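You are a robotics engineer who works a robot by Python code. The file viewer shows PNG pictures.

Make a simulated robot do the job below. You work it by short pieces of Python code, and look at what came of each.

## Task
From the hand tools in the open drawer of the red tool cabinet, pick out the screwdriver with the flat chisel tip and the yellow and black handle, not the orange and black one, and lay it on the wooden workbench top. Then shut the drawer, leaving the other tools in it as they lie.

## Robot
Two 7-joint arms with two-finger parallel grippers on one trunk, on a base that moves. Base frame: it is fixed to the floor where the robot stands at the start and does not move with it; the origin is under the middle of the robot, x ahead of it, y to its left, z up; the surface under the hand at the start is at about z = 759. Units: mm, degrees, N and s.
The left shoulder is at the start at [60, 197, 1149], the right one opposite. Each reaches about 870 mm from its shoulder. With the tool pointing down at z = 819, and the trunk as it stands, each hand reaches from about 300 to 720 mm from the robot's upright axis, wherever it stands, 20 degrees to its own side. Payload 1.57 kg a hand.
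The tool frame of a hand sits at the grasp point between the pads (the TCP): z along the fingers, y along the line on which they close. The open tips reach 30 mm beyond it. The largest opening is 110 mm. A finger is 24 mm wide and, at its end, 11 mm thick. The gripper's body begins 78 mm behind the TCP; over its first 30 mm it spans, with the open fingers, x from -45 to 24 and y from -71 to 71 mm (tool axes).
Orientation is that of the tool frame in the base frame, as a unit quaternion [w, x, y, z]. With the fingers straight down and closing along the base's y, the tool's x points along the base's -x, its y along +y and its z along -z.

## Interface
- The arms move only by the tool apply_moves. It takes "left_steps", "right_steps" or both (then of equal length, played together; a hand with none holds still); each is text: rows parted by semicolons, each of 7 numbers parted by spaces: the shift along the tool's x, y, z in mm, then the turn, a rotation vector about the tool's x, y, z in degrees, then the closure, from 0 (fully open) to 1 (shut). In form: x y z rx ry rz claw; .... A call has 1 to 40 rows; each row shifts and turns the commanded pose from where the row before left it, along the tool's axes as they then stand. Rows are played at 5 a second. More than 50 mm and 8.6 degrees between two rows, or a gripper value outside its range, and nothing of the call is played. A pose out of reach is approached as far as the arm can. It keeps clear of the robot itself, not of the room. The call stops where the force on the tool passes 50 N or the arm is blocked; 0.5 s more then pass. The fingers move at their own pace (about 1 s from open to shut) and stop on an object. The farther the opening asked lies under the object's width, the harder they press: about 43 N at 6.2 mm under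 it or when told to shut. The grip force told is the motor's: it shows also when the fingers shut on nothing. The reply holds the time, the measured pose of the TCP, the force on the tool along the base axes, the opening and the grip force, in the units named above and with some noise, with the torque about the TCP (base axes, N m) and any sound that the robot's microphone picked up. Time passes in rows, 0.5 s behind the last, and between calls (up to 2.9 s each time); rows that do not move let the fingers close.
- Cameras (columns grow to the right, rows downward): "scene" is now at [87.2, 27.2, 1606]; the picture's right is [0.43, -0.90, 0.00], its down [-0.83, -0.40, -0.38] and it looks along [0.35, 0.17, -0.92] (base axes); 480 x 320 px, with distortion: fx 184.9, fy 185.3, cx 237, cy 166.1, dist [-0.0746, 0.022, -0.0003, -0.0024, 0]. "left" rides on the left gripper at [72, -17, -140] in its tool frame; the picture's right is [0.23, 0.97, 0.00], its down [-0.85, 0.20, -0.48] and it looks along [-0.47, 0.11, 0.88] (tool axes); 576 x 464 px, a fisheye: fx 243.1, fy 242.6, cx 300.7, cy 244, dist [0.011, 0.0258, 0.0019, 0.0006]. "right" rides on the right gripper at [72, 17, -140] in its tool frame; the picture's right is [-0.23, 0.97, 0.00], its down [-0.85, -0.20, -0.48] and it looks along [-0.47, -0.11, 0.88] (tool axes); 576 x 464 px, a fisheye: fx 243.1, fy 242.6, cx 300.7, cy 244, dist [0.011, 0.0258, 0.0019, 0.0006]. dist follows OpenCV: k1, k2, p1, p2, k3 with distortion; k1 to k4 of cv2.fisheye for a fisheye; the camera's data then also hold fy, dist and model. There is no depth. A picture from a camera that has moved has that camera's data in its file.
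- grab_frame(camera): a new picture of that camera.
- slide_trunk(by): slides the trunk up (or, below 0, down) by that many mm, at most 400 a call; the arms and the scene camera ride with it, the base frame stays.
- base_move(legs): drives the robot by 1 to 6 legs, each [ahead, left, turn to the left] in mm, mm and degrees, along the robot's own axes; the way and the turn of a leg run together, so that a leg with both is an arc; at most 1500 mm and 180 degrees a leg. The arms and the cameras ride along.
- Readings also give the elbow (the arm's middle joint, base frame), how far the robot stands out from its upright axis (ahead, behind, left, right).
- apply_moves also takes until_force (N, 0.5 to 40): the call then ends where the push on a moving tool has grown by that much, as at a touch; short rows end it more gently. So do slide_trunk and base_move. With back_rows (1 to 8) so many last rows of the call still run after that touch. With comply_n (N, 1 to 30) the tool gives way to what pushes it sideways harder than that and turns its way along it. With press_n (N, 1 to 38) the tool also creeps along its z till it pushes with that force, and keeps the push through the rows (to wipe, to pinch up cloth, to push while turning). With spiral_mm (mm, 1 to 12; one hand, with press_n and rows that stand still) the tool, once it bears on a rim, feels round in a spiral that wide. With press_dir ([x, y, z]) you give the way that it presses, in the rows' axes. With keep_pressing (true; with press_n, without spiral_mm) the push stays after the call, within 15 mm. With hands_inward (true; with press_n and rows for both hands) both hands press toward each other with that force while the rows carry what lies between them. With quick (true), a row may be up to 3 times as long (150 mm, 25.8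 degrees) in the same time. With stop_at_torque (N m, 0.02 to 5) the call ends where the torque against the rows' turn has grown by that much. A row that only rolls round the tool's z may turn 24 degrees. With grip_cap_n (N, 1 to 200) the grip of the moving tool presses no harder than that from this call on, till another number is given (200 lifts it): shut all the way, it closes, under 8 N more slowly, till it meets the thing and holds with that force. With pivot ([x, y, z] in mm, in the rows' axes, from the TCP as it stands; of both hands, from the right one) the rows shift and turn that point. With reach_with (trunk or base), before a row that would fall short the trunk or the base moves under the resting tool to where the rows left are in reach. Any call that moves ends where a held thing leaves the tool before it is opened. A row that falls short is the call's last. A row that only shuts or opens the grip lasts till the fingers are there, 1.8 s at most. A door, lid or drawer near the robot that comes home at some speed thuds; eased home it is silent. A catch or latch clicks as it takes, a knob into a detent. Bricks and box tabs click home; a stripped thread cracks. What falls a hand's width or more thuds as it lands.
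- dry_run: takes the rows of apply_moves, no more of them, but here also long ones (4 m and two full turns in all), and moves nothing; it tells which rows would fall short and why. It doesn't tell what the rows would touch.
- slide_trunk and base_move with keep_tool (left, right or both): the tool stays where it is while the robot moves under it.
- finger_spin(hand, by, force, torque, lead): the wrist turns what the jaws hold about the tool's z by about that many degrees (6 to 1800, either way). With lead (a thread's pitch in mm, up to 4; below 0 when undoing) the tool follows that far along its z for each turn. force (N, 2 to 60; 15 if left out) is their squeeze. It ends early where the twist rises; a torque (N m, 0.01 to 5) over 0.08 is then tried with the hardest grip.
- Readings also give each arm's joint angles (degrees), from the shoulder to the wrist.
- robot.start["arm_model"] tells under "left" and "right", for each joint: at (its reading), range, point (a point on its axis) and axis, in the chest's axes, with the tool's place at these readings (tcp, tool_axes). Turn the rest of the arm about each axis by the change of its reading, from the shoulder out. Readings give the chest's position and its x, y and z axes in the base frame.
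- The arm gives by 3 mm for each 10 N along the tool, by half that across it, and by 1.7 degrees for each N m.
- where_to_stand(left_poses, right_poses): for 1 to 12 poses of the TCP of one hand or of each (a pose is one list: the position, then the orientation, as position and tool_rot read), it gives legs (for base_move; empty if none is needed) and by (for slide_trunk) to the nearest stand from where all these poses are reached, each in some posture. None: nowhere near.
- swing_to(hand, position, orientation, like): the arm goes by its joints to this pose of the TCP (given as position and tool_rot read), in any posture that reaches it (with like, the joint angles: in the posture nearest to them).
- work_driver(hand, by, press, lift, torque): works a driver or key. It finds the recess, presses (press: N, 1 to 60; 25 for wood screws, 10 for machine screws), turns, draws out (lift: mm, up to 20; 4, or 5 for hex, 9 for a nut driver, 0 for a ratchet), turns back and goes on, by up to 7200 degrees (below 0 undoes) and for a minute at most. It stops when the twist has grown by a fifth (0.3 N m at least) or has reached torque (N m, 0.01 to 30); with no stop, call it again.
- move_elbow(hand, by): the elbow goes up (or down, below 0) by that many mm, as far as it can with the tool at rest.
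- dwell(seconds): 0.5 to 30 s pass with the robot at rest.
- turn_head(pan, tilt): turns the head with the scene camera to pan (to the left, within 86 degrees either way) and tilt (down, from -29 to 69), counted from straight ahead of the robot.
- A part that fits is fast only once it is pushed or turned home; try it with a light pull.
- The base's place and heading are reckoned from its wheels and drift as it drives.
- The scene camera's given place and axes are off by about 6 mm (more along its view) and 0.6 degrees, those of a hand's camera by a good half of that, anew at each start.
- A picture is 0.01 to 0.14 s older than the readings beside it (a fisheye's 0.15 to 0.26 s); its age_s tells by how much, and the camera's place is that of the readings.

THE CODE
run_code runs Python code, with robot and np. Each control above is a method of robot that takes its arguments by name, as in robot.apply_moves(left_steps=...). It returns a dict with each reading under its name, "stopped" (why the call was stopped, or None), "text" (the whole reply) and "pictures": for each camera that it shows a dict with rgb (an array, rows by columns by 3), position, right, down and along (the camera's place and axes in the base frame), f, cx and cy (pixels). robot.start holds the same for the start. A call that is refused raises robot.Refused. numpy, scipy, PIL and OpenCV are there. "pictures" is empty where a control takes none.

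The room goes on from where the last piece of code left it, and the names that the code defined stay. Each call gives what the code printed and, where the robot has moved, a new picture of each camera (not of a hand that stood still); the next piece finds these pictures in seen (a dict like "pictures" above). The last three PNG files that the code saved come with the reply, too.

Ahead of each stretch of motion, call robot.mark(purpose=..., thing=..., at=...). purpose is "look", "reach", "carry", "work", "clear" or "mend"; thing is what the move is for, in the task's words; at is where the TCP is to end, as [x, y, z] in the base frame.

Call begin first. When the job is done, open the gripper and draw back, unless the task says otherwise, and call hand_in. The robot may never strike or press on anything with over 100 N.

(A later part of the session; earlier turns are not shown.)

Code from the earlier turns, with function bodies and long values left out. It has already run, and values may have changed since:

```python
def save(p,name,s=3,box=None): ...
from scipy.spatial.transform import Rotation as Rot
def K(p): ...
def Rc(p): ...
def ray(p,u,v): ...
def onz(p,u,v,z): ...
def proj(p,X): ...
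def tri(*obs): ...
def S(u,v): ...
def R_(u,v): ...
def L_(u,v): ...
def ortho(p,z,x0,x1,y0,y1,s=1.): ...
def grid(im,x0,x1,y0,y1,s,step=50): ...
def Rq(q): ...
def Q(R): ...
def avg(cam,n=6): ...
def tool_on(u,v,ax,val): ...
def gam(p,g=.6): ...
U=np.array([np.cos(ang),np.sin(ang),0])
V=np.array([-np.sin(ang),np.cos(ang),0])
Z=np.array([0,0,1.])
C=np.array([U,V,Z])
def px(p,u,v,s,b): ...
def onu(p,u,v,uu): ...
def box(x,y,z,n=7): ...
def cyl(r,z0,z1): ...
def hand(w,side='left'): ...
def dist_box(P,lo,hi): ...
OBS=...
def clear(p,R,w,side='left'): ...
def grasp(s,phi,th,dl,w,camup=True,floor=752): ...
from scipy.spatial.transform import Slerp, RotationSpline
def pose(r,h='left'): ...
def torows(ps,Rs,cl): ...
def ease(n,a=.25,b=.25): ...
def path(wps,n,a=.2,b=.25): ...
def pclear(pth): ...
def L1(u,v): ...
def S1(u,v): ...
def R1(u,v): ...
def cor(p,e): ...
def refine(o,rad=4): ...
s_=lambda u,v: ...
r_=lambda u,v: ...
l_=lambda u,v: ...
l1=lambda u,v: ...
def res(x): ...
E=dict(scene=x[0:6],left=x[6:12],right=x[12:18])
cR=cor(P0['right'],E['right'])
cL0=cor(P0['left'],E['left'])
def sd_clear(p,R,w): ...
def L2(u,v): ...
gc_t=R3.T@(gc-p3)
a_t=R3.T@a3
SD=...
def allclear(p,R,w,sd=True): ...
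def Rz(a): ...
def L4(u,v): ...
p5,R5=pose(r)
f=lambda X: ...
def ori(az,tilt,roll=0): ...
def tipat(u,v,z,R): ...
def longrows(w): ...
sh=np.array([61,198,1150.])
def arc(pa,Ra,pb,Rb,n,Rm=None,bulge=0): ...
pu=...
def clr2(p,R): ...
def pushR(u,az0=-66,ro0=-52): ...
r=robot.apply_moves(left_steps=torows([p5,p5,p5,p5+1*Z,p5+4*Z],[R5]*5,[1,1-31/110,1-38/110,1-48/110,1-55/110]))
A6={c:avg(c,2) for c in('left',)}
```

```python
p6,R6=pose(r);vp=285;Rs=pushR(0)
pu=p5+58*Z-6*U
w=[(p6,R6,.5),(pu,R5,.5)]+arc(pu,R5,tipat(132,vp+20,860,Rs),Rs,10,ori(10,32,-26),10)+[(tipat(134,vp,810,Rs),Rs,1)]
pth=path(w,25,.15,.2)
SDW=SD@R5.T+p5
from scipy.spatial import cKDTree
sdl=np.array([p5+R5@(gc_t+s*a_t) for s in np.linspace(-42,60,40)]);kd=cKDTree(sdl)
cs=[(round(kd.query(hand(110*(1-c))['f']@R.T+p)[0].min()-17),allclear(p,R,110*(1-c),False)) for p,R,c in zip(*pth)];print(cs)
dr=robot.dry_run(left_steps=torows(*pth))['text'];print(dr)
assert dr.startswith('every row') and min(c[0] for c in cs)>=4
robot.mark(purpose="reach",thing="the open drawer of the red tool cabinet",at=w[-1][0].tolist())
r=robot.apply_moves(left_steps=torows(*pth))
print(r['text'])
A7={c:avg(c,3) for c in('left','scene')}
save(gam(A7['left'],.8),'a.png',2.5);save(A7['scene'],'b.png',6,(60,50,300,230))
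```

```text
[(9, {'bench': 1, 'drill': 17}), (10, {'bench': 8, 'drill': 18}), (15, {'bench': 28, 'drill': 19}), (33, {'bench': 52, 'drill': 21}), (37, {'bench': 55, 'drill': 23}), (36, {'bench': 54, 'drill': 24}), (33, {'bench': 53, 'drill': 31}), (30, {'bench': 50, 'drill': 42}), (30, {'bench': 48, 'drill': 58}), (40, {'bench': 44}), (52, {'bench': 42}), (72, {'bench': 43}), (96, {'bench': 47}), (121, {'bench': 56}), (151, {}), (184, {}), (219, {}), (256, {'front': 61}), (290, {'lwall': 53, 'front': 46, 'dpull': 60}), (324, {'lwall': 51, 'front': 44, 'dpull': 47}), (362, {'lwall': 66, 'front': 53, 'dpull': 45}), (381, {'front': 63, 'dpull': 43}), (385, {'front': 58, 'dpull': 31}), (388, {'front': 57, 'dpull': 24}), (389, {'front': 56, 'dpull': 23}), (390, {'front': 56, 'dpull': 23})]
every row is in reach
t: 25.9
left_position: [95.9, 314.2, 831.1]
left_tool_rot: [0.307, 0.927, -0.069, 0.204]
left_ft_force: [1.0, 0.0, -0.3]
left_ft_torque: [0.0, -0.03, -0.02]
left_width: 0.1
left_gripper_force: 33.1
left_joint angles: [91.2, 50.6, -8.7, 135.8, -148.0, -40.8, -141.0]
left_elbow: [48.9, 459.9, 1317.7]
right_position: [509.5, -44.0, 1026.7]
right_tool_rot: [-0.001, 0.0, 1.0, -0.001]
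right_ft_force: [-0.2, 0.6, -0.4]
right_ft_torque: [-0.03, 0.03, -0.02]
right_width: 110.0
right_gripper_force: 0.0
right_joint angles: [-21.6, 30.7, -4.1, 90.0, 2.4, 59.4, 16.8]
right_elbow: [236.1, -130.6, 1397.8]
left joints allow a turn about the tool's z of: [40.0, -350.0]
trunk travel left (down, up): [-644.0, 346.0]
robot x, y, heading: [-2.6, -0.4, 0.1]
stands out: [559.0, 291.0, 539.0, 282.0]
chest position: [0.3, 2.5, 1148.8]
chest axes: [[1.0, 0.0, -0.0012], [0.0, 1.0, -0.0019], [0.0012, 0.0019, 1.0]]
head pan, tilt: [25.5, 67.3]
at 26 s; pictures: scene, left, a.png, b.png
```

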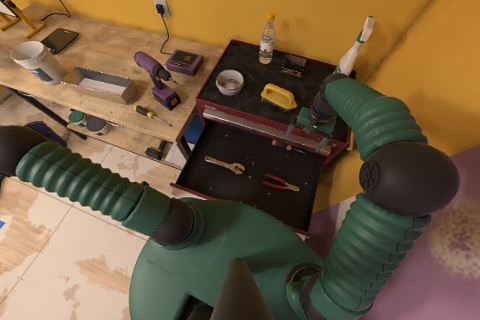

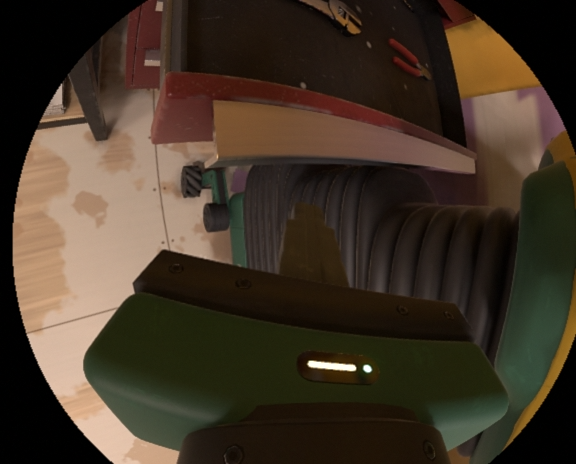

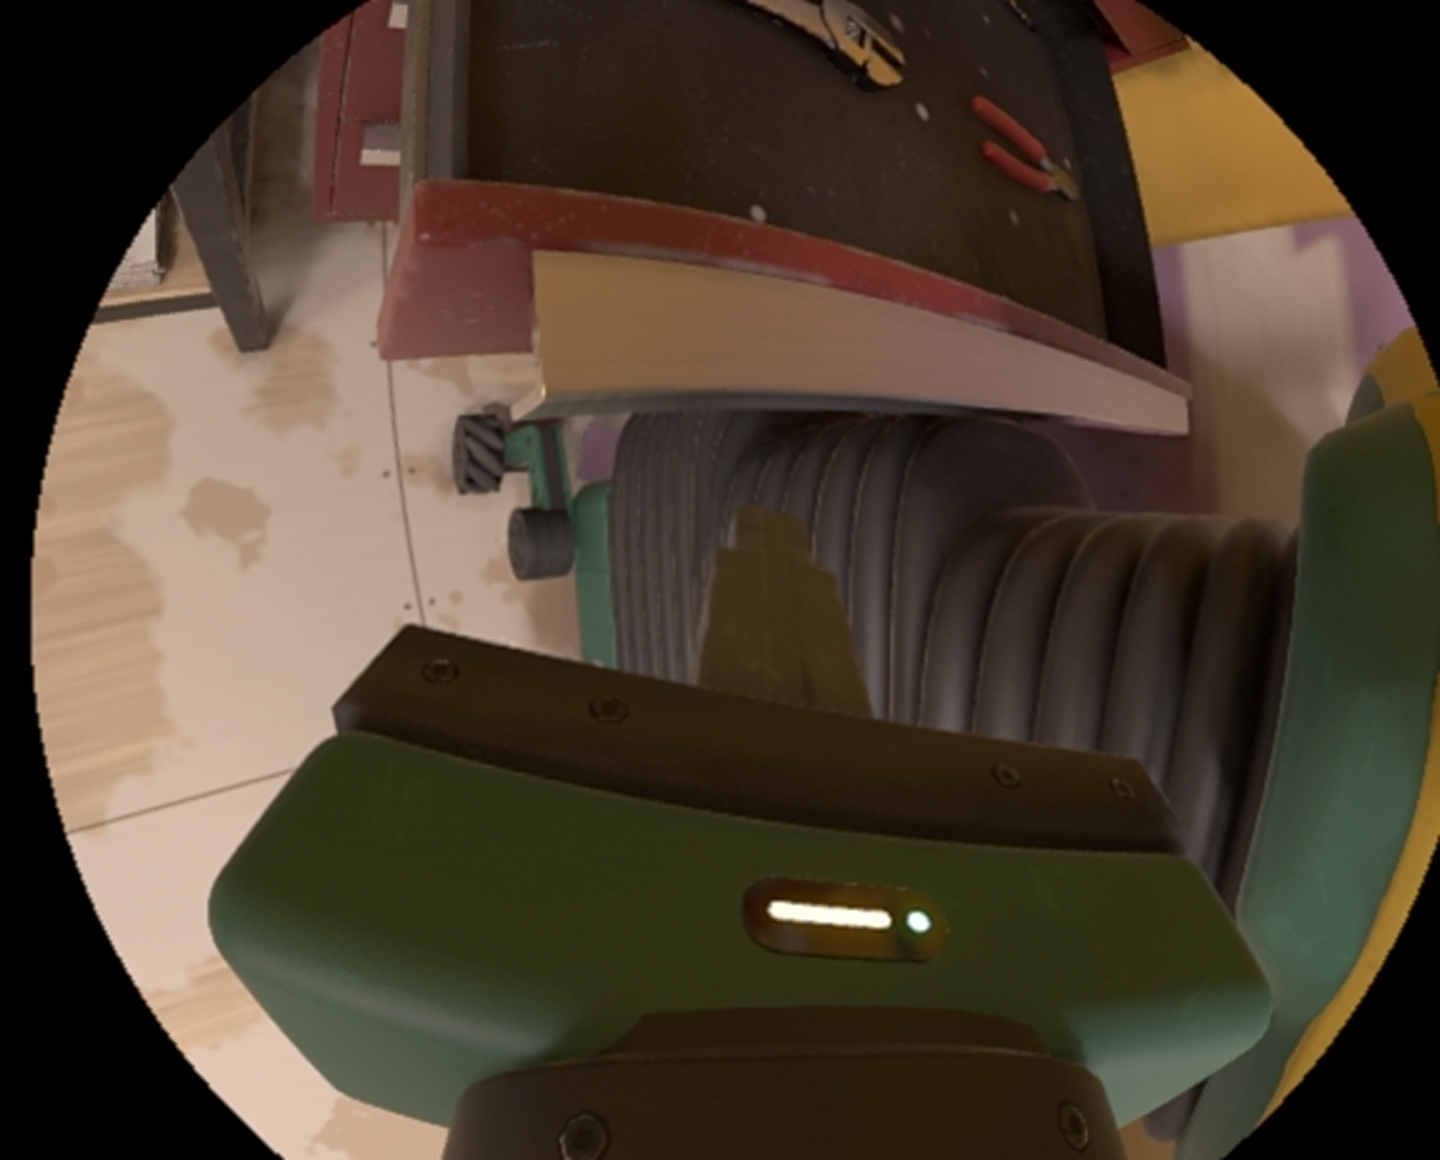

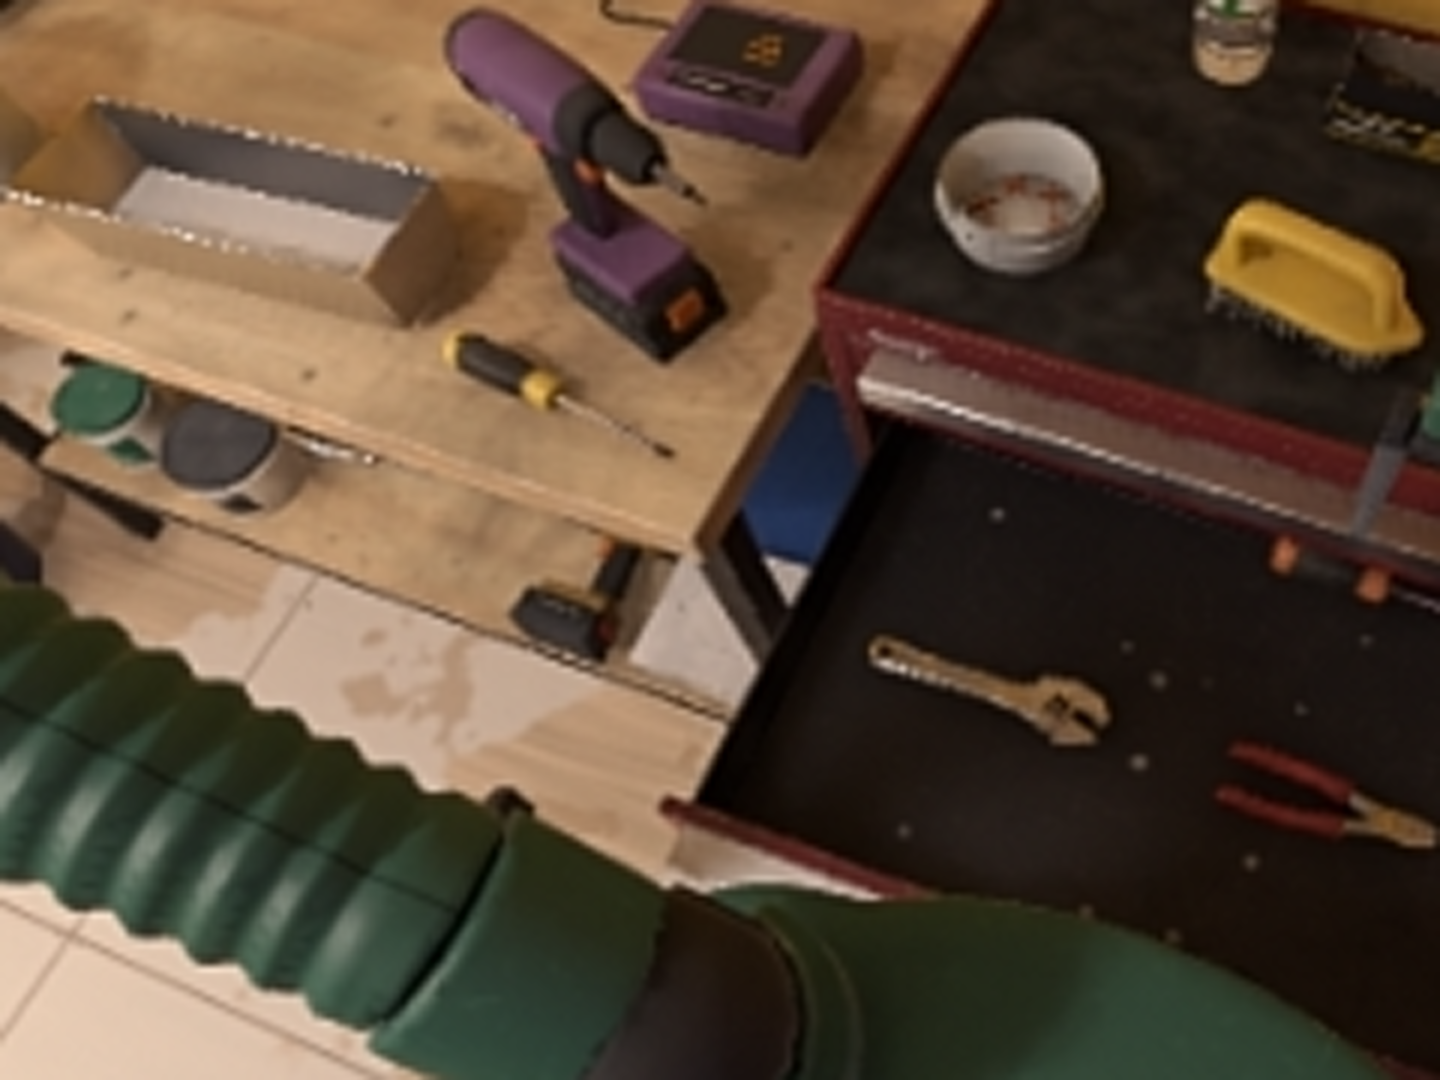

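```python
p7,R7=pose(r);cL7=cor(A7['left'],E['left'])
def L7(u,v): return px(cL7,u,v,2.5,(0,0))
l0=lambda u,v:(cL0,)+L_(u,v)[1:]
print('pull top front L',f(tri(L7(545,395),l0(964,146))))
print('pull top back L',f(tri(L7(534,252),l0(957,197))))
print('panel top L',f(tri(L7(417,184),l0(990,232))),f(tri(L7(417,243),l0(994,210))))
print('pull right',f(tri(L7(1187,433),(cR,)+R_(342,18)[1:])))
for uu in (172,175,178): print(uu,C@onu(*L7(545,395),uu),C@onu(*L7(517,419),uu))
def onv(p,u,v,vv):
    d=ray(p,u,v);o=np.array(p['position']);return o+d*(vv-o@V)/(d@V)
vv=f(tri(L7(545,395),l0(964,146)))[0][1];print(C@onv(*L7(545,395),vv),C@onv(*L7(517,419),vv))
def contact(u,zc):
    R=pushR(u);cs=np.array([[x,y,30] for x in(-12,12) for y in(-9,9)])@R.T@C.T
    wt=np.exp(cs[:,0]/1.5);c=(cs*wt[:,None]).sum(0)/wt.sum();t=C@(30*R[:,2])
    return cs[:,0].max()-t[0],c[2]-t[2]
print([(u,np.round(contact(u,0),1)) for u in(170,250,330,400,470)])
```

```text
pull top front L (array([178.5, 355.7, 830.3]), array([0.4, 0.4]))
pull top back L (array([210.2, 355.8, 831.2]), array([0.8, 0.8]))
panel top L (array([225.8, 379.5, 830.1]), array([0.4, 0.4])) (array([212.1, 379.7, 830.2]), array([0.3, 0.3]))
pull right (array([ 168.6, -227.2,  825.1]), array([3., 3.]))
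172 [172.  366.7 861. ] [172.  365.1 840.4]
175 [175.  361.2 846. ] [175.  359.4 821.9]
178 [178.  355.6 830.9] [178.  353.6 803.3]
[178.  355.7 831.1] [176.9 355.7 810.1]
[(170, array([13.8,  0.4])), (250, array([13.1,  2.2])), (330, array([11.8,  4.5])), (400, array([10.6,  6.4])), (470, array([9.4, 7.9]))]
at 26 s; pictures: none, as the robot has not moved
```

```python
def pushpose(uc):
    R=pushR(uc-12);du,dz=contact(uc-12,0);return tipat(uc-du,vp,817.5-dz,R),R
u0=(C@(p7+30*R7[:,2]))[0]+13.8
head=[6,9,8,5,4,4,6,9,12,14];tail=[14,11,8,5,3]
rest=527-u0-sum(head)-sum(tail);n=int(np.ceil(rest/16));us=u0+np.cumsum(head+[rest/n]*n+tail)
ps=[p7]+[pushpose(u)[0] for u in us];RRs=[R7]+[pushpose(u)[1] for u in us]
ps[1][2]-=4.5;ps[2][2]-=1
rows=torows(ps,RRs,[1]*len(ps));print(len(us))
dr=robot.dry_run(left_steps=torows(ps+[pushpose(556)[0]],RRs+[RRs[-1]],[1]*(len(ps)+1)))['text'];print(dr)
print([min(clr2(p,R).values()) for p,R in zip(ps,RRs)])
assert dr.startswith('every row')
robot.mark(purpose="work",thing="shut the drawer of the red tool cabinet",at=pushpose(547)[0].tolist())
r=robot.apply_moves(left_steps=rows)
print(r['text'])
A8={c:avg(c,3) for c in('left','scene','right')}
save(gam(A8['left'],.8),'a.png',2.5);save(gam(A8['right'],.8),'b.png',2)
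```

```text
32
every row is in reach
[208, 203, 195, 188, 183, 180, 176, 170, 162, 155, 148, 141, 134, 128, 122, 116, 111, 102, 92, 83, 74, 67, 61, 58, 57, 59, 63, 65, 64, 64, 62, 57, 54]
t: 32.7
left_position: [466.0, 335.9, 834.2]
left_tool_rot: [0.026, 0.93, 0.03, 0.364]
left_ft_force: [-4.8, -2.2, -1.7]
left_ft_torque: [-0.06, 0.16, -0.04]
left_width: 0.1
left_gripper_force: 33.3
left_joint angles: [102.3, 106.5, 68.5, 133.3, -144.7, 52.0, -130.7]
left_elbow: [29.4, 492.5, 1046.1]
right_position: [509.2, -44.1, 1027.0]
right_tool_rot: [-0.001, 0.0, 1.0, -0.001]
right_ft_force: [0.5, -0.2, -0.6]
right_ft_torque: [0.01, 0.0, -0.01]
right_width: 110.0
right_gripper_force: 0.1
right_joint angles: [-21.9, 30.6, -4.4, 90.0, 2.6, 59.6, 16.8]
right_elbow: [235.6, -128.3, 1395.9]
left joints allow a turn about the tool's z of: [80.0, -70.0]
trunk travel left (down, up): [-644.0, 346.0]
robot x, y, heading: [-2.6, -0.4, 0.1]
stands out: [558.0, 290.0, 571.0, 283.0]
chest position: [1.2, 1.8, 1147.9]
chest axes: [[1.0, 0.0, -0.0012], [0.0, 1.0, -0.0015], [0.0012, 0.0015, 1.0]]
head pan, tilt: [25.5, 67.3]
at 33 s; pictures: scene, left, a.png, b.png
```

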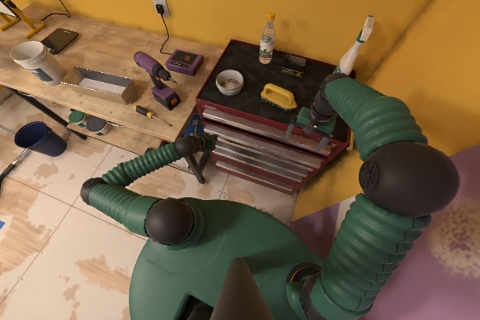

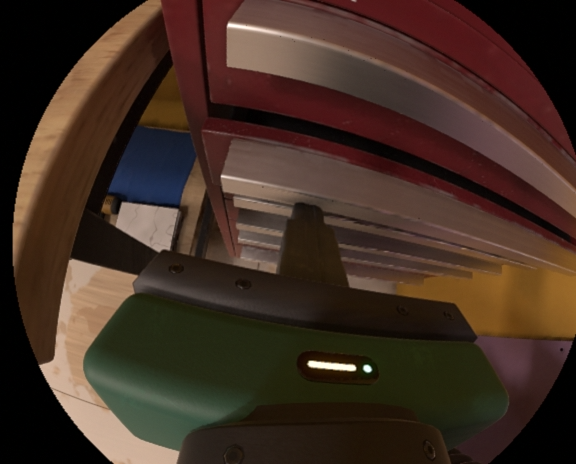

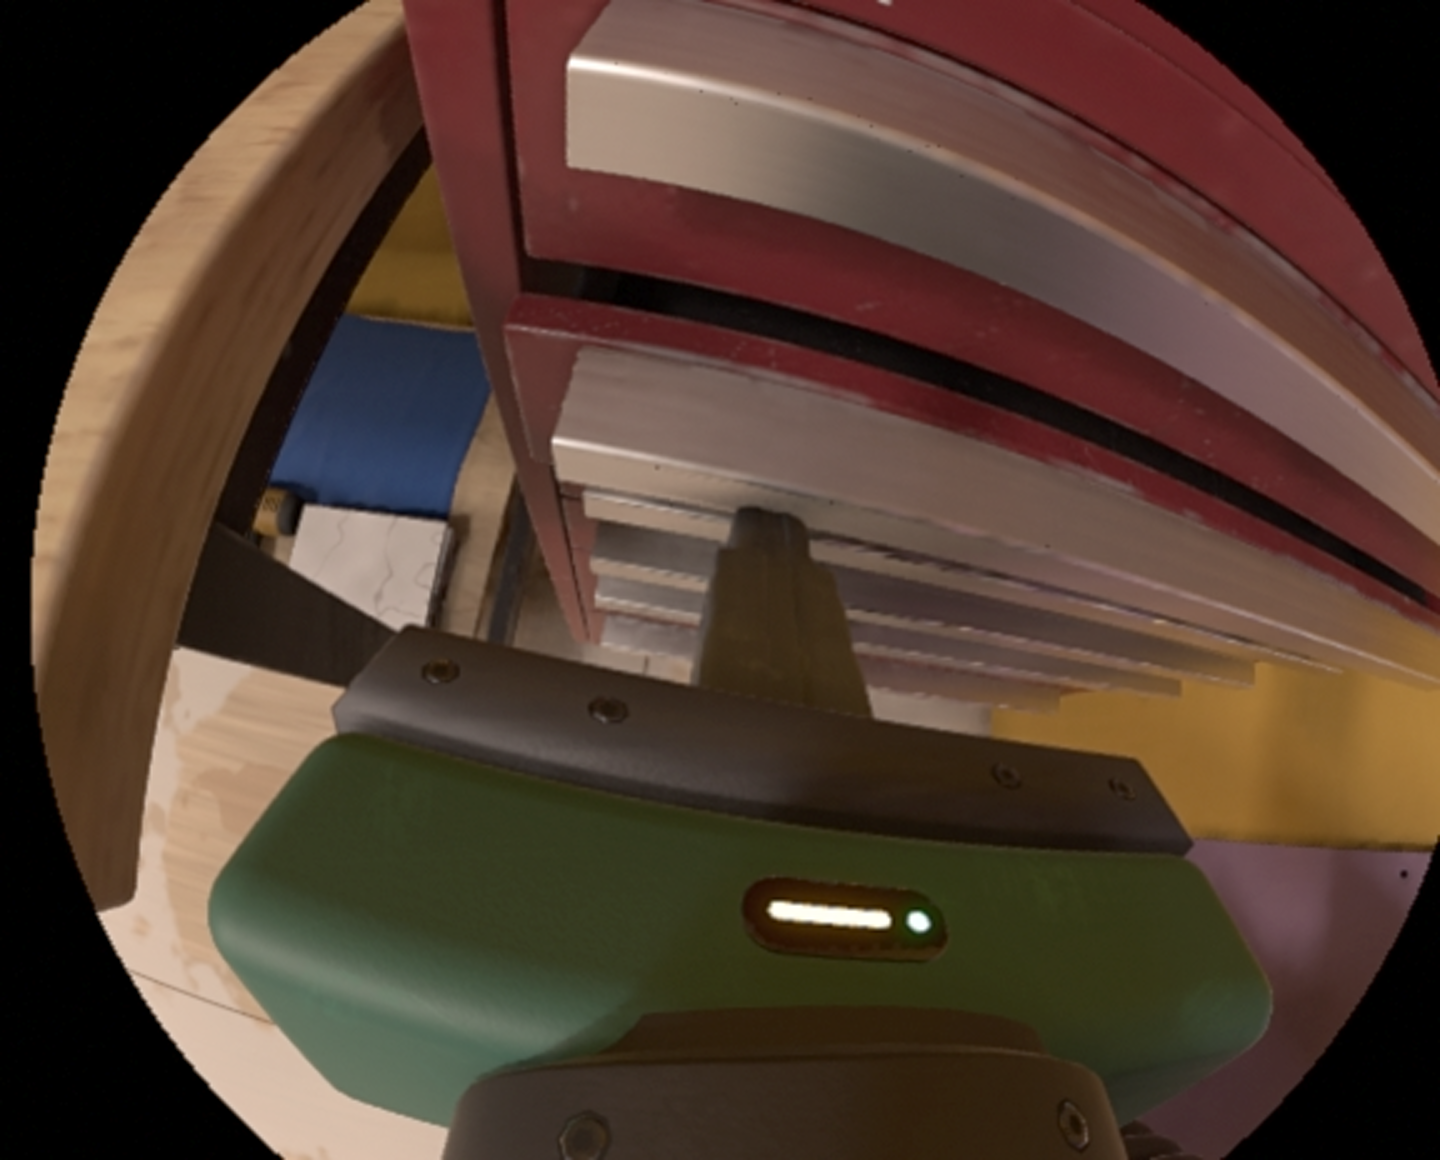

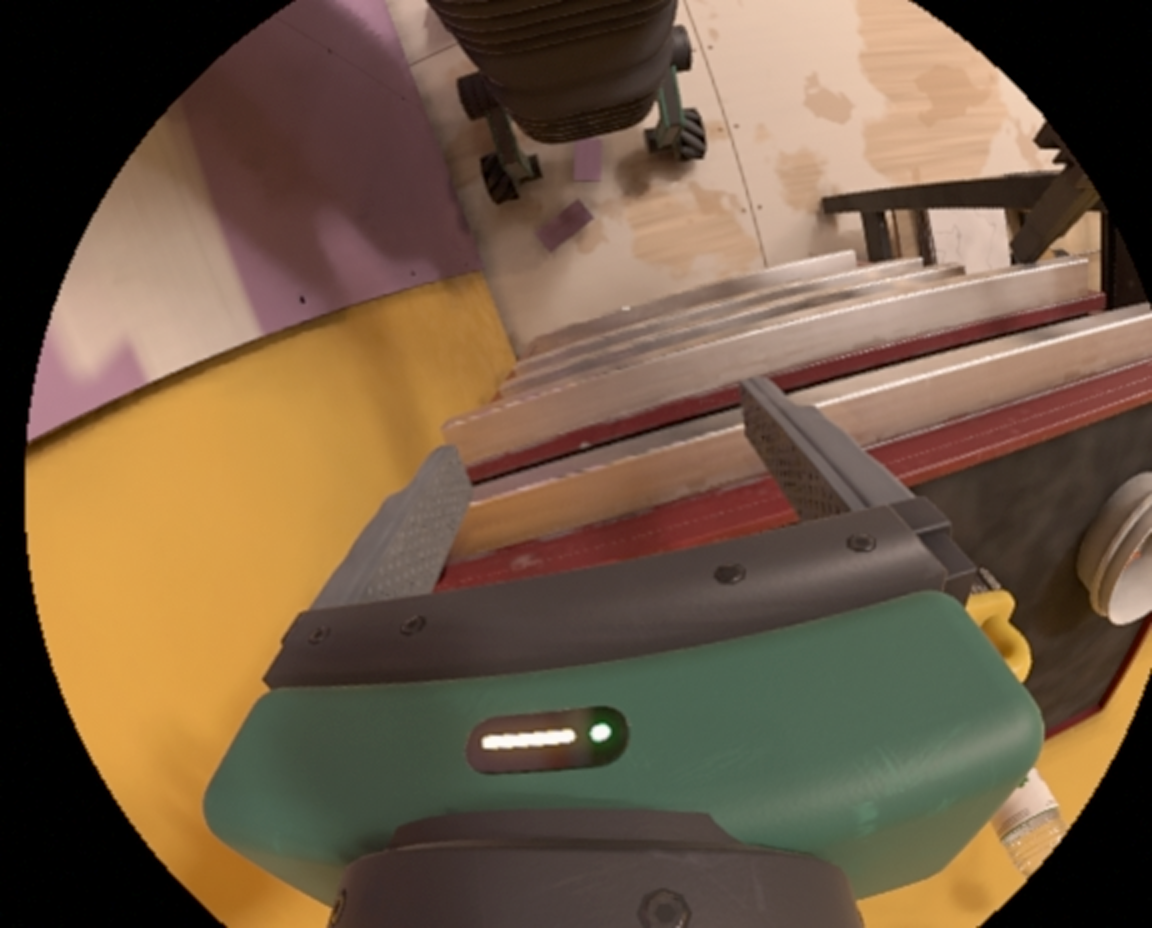

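```python
p8,R8=pose(r)
ds=np.cumsum([0,3,4,4,4,3,3,2,2,2,2,2,2,2])
robot.mark(purpose="work",thing="shut the drawer of the red tool cabinet",at=(p8+24*U).tolist())
r=robot.apply_moves(left_steps=torows([p8+d*U for d in ds],[R8]*len(ds),[1]*len(ds)),until_force=15)
print(r['text']);print(C@(pose(r)[0]-p8))
A9={c:avg(c,3) for c in('left','scene','right')}
save(gam(A9['left'],.8),'a.png',2.5);save(gam(A9['right'],.8),'b.png',2)
```

```text
t: 35.8
left_position: [489.3, 338.3, 832.5]
left_tool_rot: [0.025, 0.931, 0.03, 0.363]
left_ft_force: [-4.2, 0.3, 1.7]
left_ft_torque: [0.0, 0.03, 0.05]
left_width: 0.1
left_gripper_force: 33.7
left_joint angles: [97.6, 106.8, 70.5, 129.0, -143.4, 52.1, -130.4]
left_elbow: [55.2, 492.0, 1046.5]
right_position: [509.5, -45.0, 1027.6]
right_tool_rot: [-0.001, 0.0, 1.0, -0.001]
right_ft_force: [-0.3, -0.1, -0.5]
right_ft_torque: [-0.03, 0.02, -0.04]
right_width: 110.0
right_gripper_force: 0.0
right_joint angles: [-21.8, 30.7, -4.4, 90.1, 2.6, 59.3, 16.7]
right_elbow: [236.8, -130.3, 1402.0]
left joints allow a turn about the tool's z of: [90.0, -70.0]
trunk travel left (down, up): [-645.0, 345.0]
robot x, y, heading: [-2.5, -0.4, 0.1]
stands out: [558.0, 290.0, 572.0, 282.0]
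chest position: [2.0, 1.5, 1148.6]
chest axes: [[1.0, -0.0002, -0.0007], [0.0002, 1.0, -0.0018], [0.0007, 0.0018, 1.0]]
head pan, tilt: [25.5, 67.3]
heard: click
stopped in row 13 (left hand): the force on the tool changed by as much as was asked; the commanded pose now lies on the row's line, as far along as the tool got
[23.4  0.1 -1.7]
at 36 s; pictures: scene, left, a.png, b.png
```

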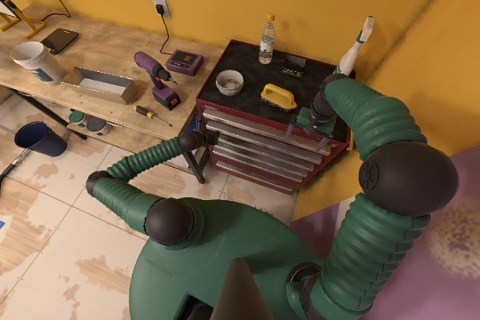

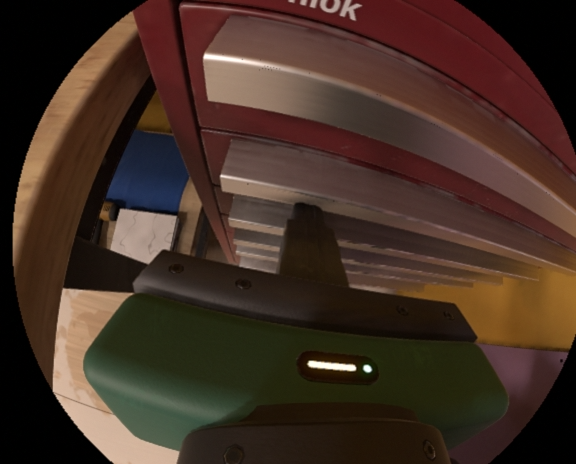

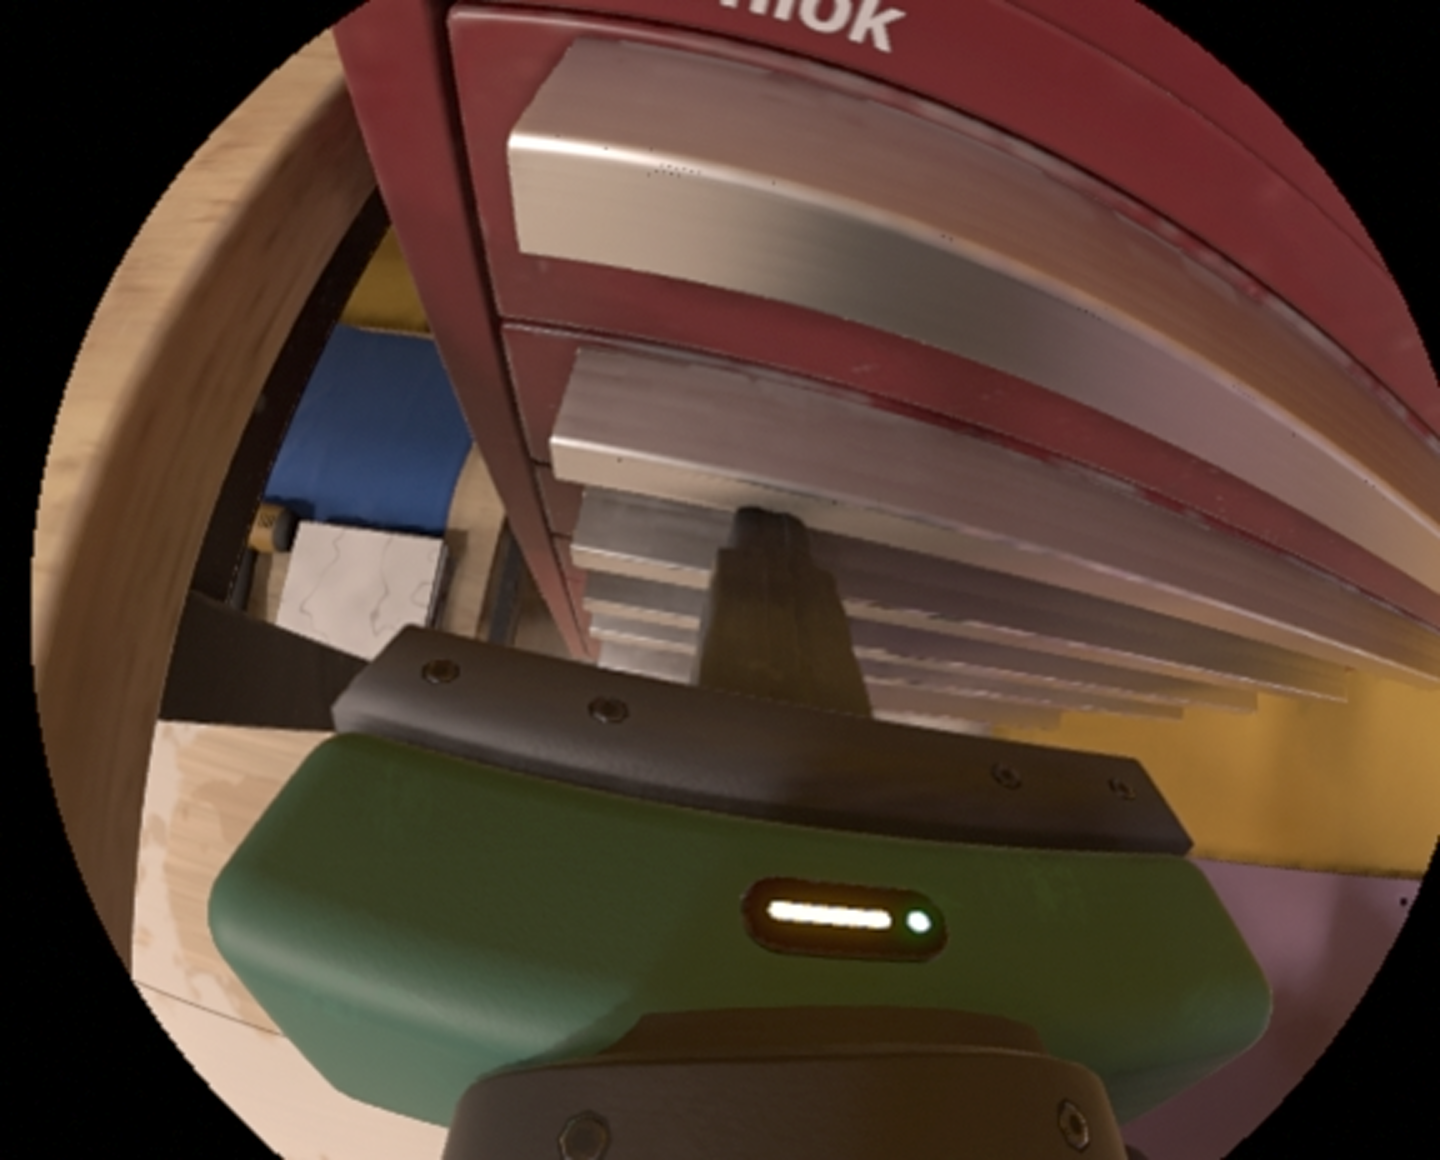

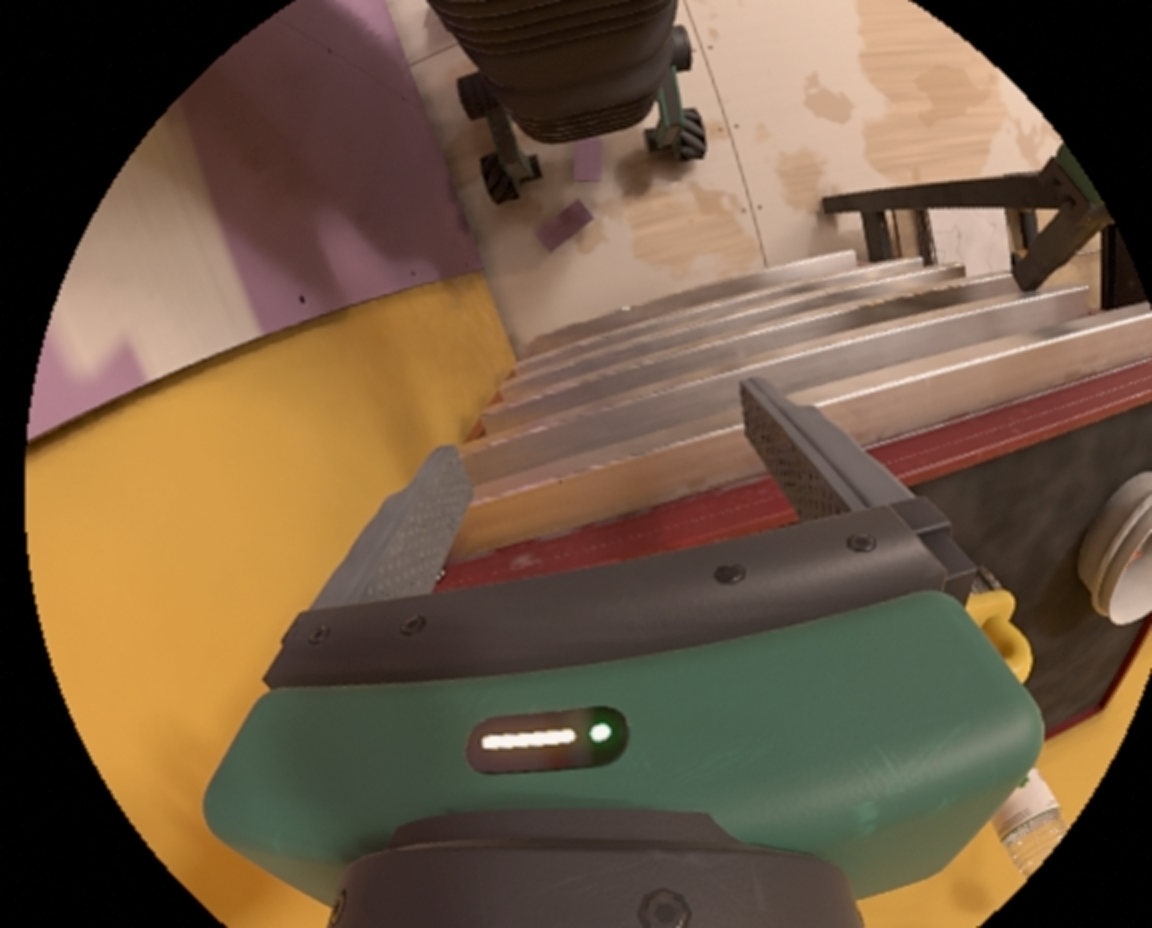

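```python
p9,R9=pose(r);pf=p9-90*U
pth=path([(p9,R9,1),(p9-12*U,R9,1),(pf,R9,0)],7,.25,.3)
dr=robot.dry_run(left_steps=torows(*pth))['text'];print(dr);assert dr.startswith('every row')
robot.mark(purpose="clear",thing="the shut drawer of the red tool cabinet",at=pf.tolist())
r=robot.apply_moves(left_steps=torows(*pth))
print(r['text'])
B={c:avg(c,4) for c in('left','scene')}
save(gam(B['left'],.8),'a.png',2);save(B['scene'],'b.png',3);save(B['scene'],'c.png',12,(110,80,210,150))
```

```text
every row is in reach
t: 37.6
left_position: [400.3, 330.3, 832.1]
left_tool_rot: [0.025, 0.929, 0.028, 0.368]
left_ft_force: [-0.3, -0.2, -0.4]
left_ft_torque: [0.03, 0.0, 0.04]
left_width: 109.6
left_gripper_force: 0.0
left_joint angles: [115.1, 103.8, 60.4, 143.5, -150.3, 49.6, -131.1]
left_elbow: [-39.0, 478.7, 1058.2]
right_position: [510.0, -44.9, 1027.2]
right_tool_rot: [-0.001, 0.0, 1.0, -0.001]
right_ft_force: [-0.3, -0.1, 0.8]
right_ft_torque: [0.0, 0.0, 0.03]
right_width: 110.0
right_gripper_force: 0.1
right_joint angles: [-21.8, 30.7, -4.4, 90.1, 2.6, 59.4, 16.7]
right_elbow: [236.8, -130.3, 1402.0]
left joints allow a turn about the tool's z of: [70.0, -330.0]
trunk travel left (down, up): [-645.0, 345.0]
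robot x, y, heading: [-2.6, -0.4, 0.1]
stands out: [559.0, 290.0, 560.0, 283.0]
chest position: [1.5, 3.1, 1149.8]
chest axes: [[1.0, 0.0, -0.0015], [0.0, 1.0, -0.0017], [0.0015, 0.0017, 1.0]]
head pan, tilt: [25.5, 67.3]
at 38 s; pictures: scene, left, a.png, b.png, c.png
```

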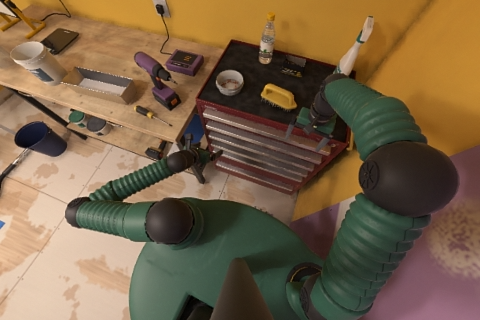

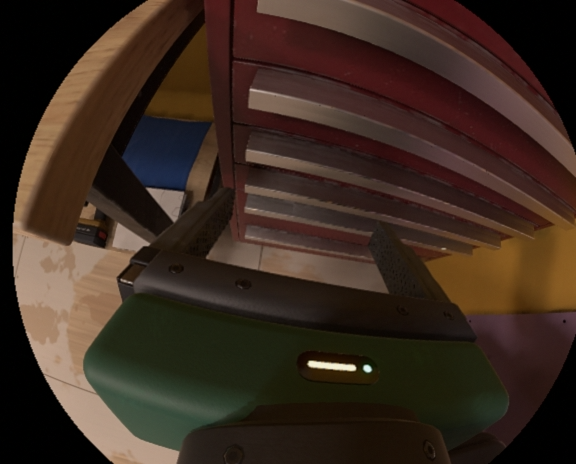

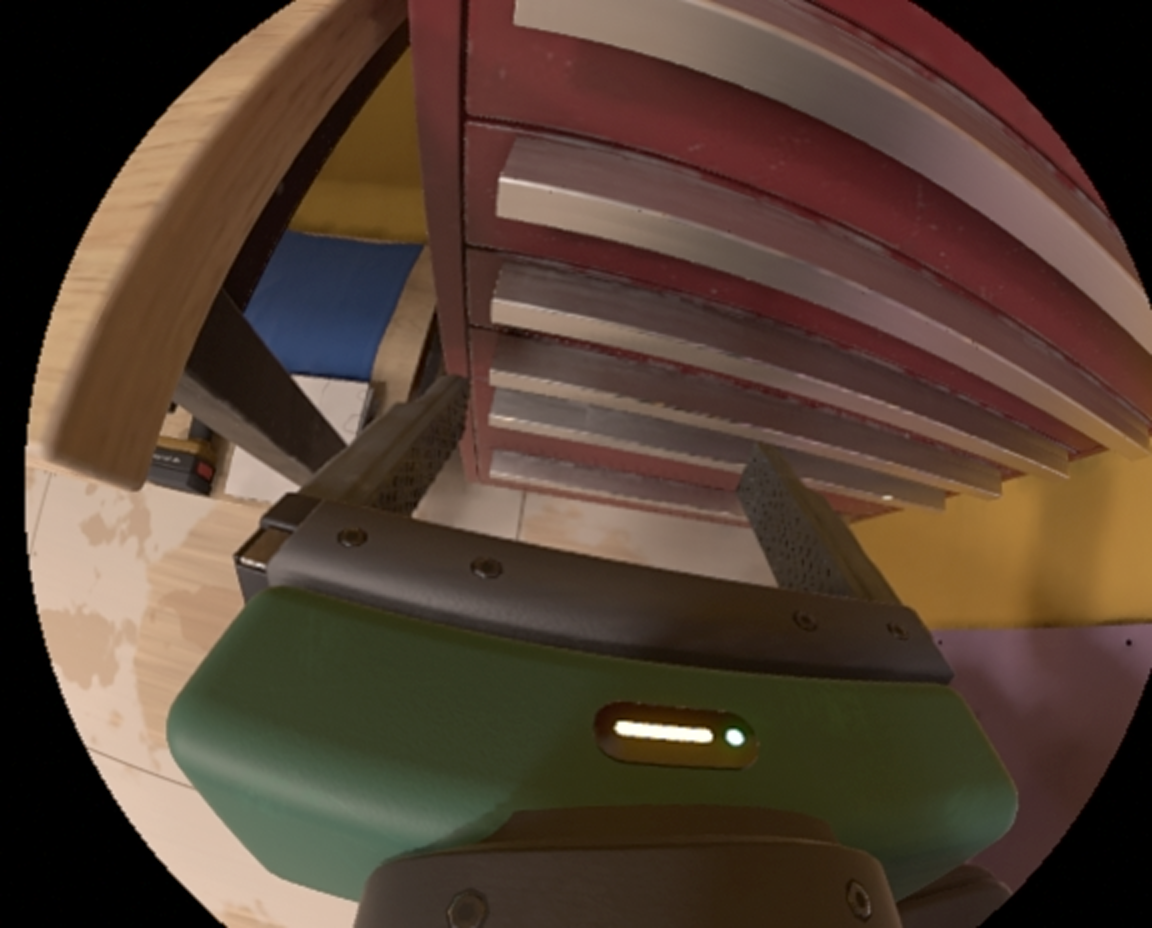

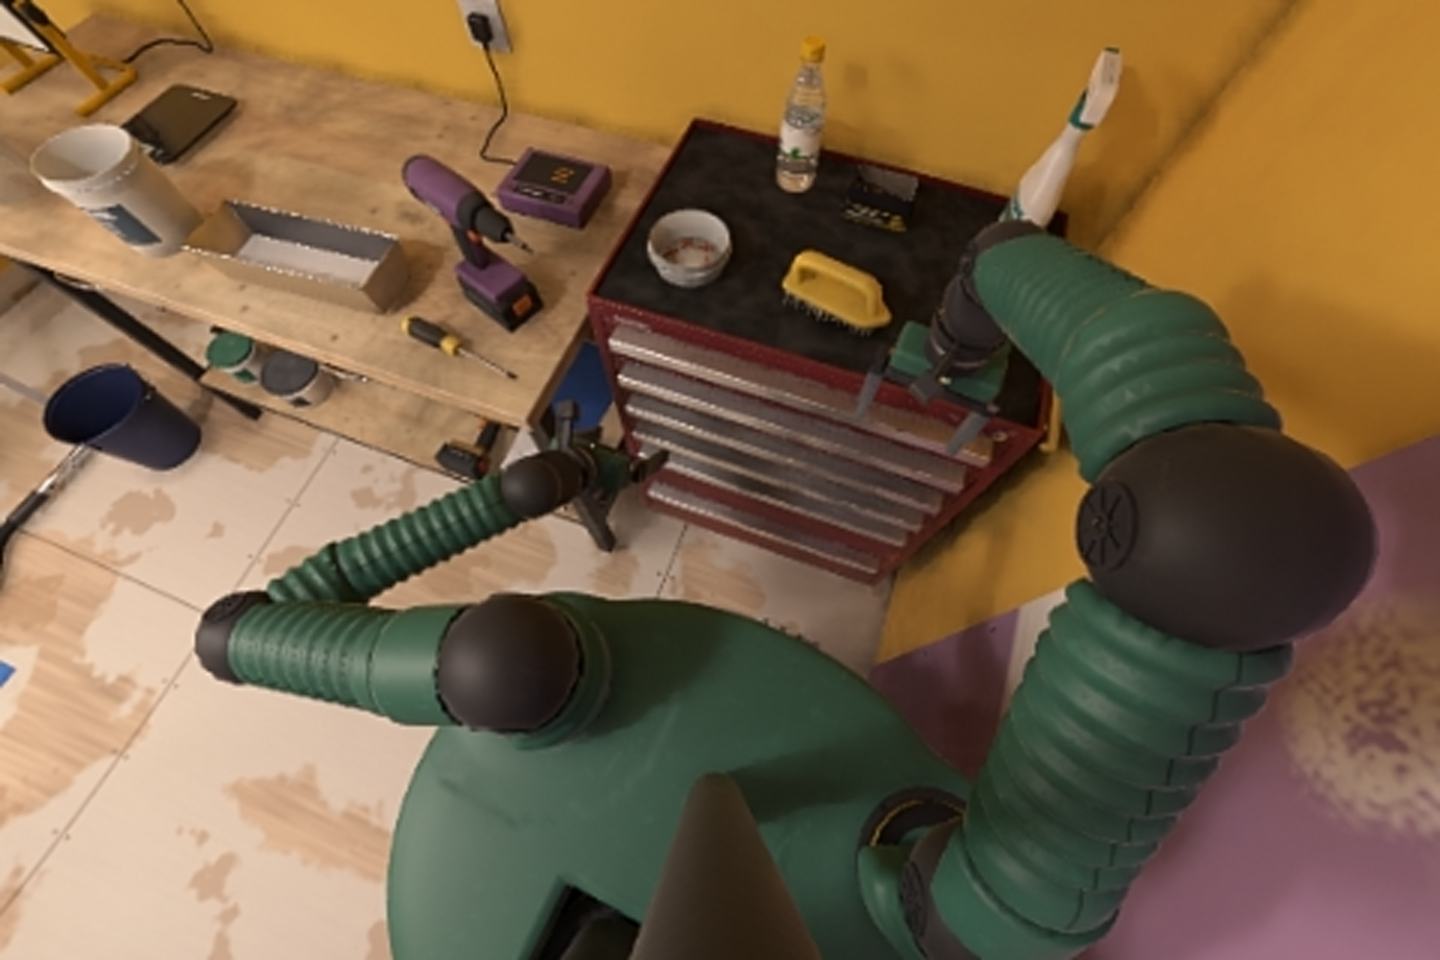

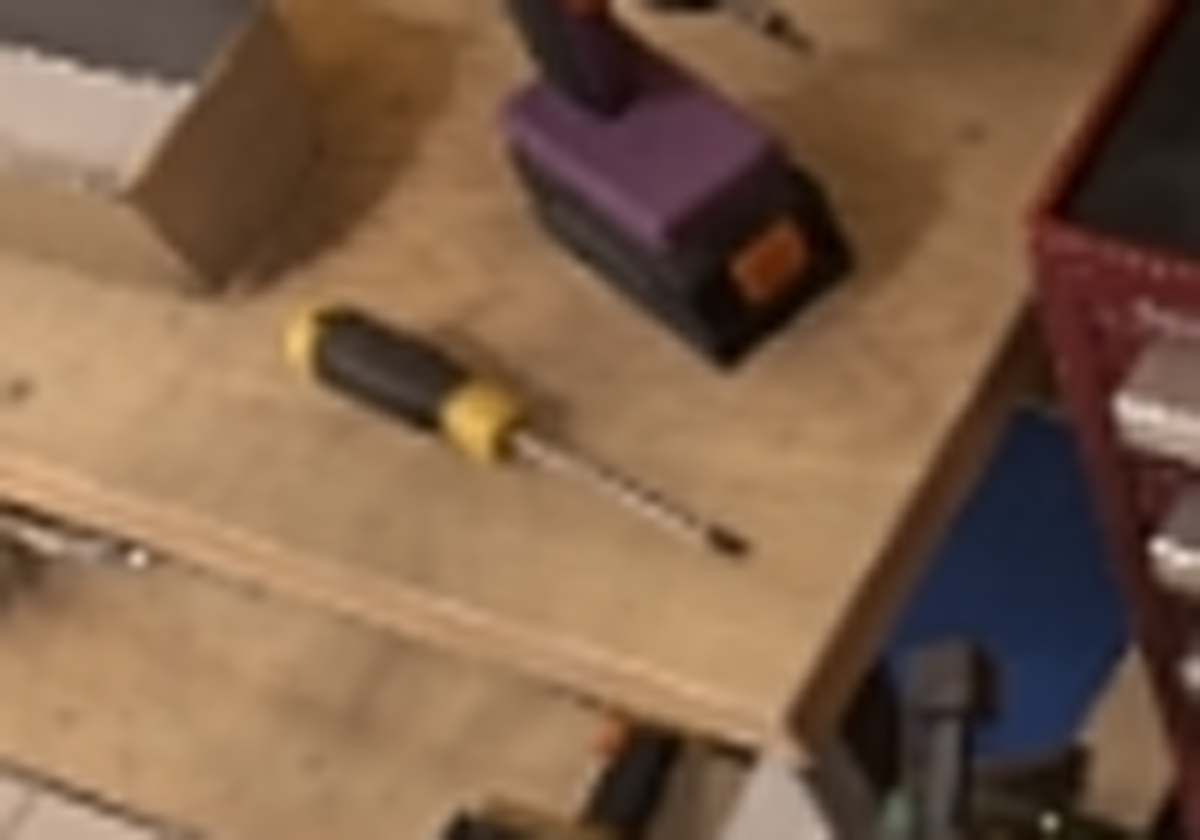

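Request:
hand_in()

```text
Handed in.
```

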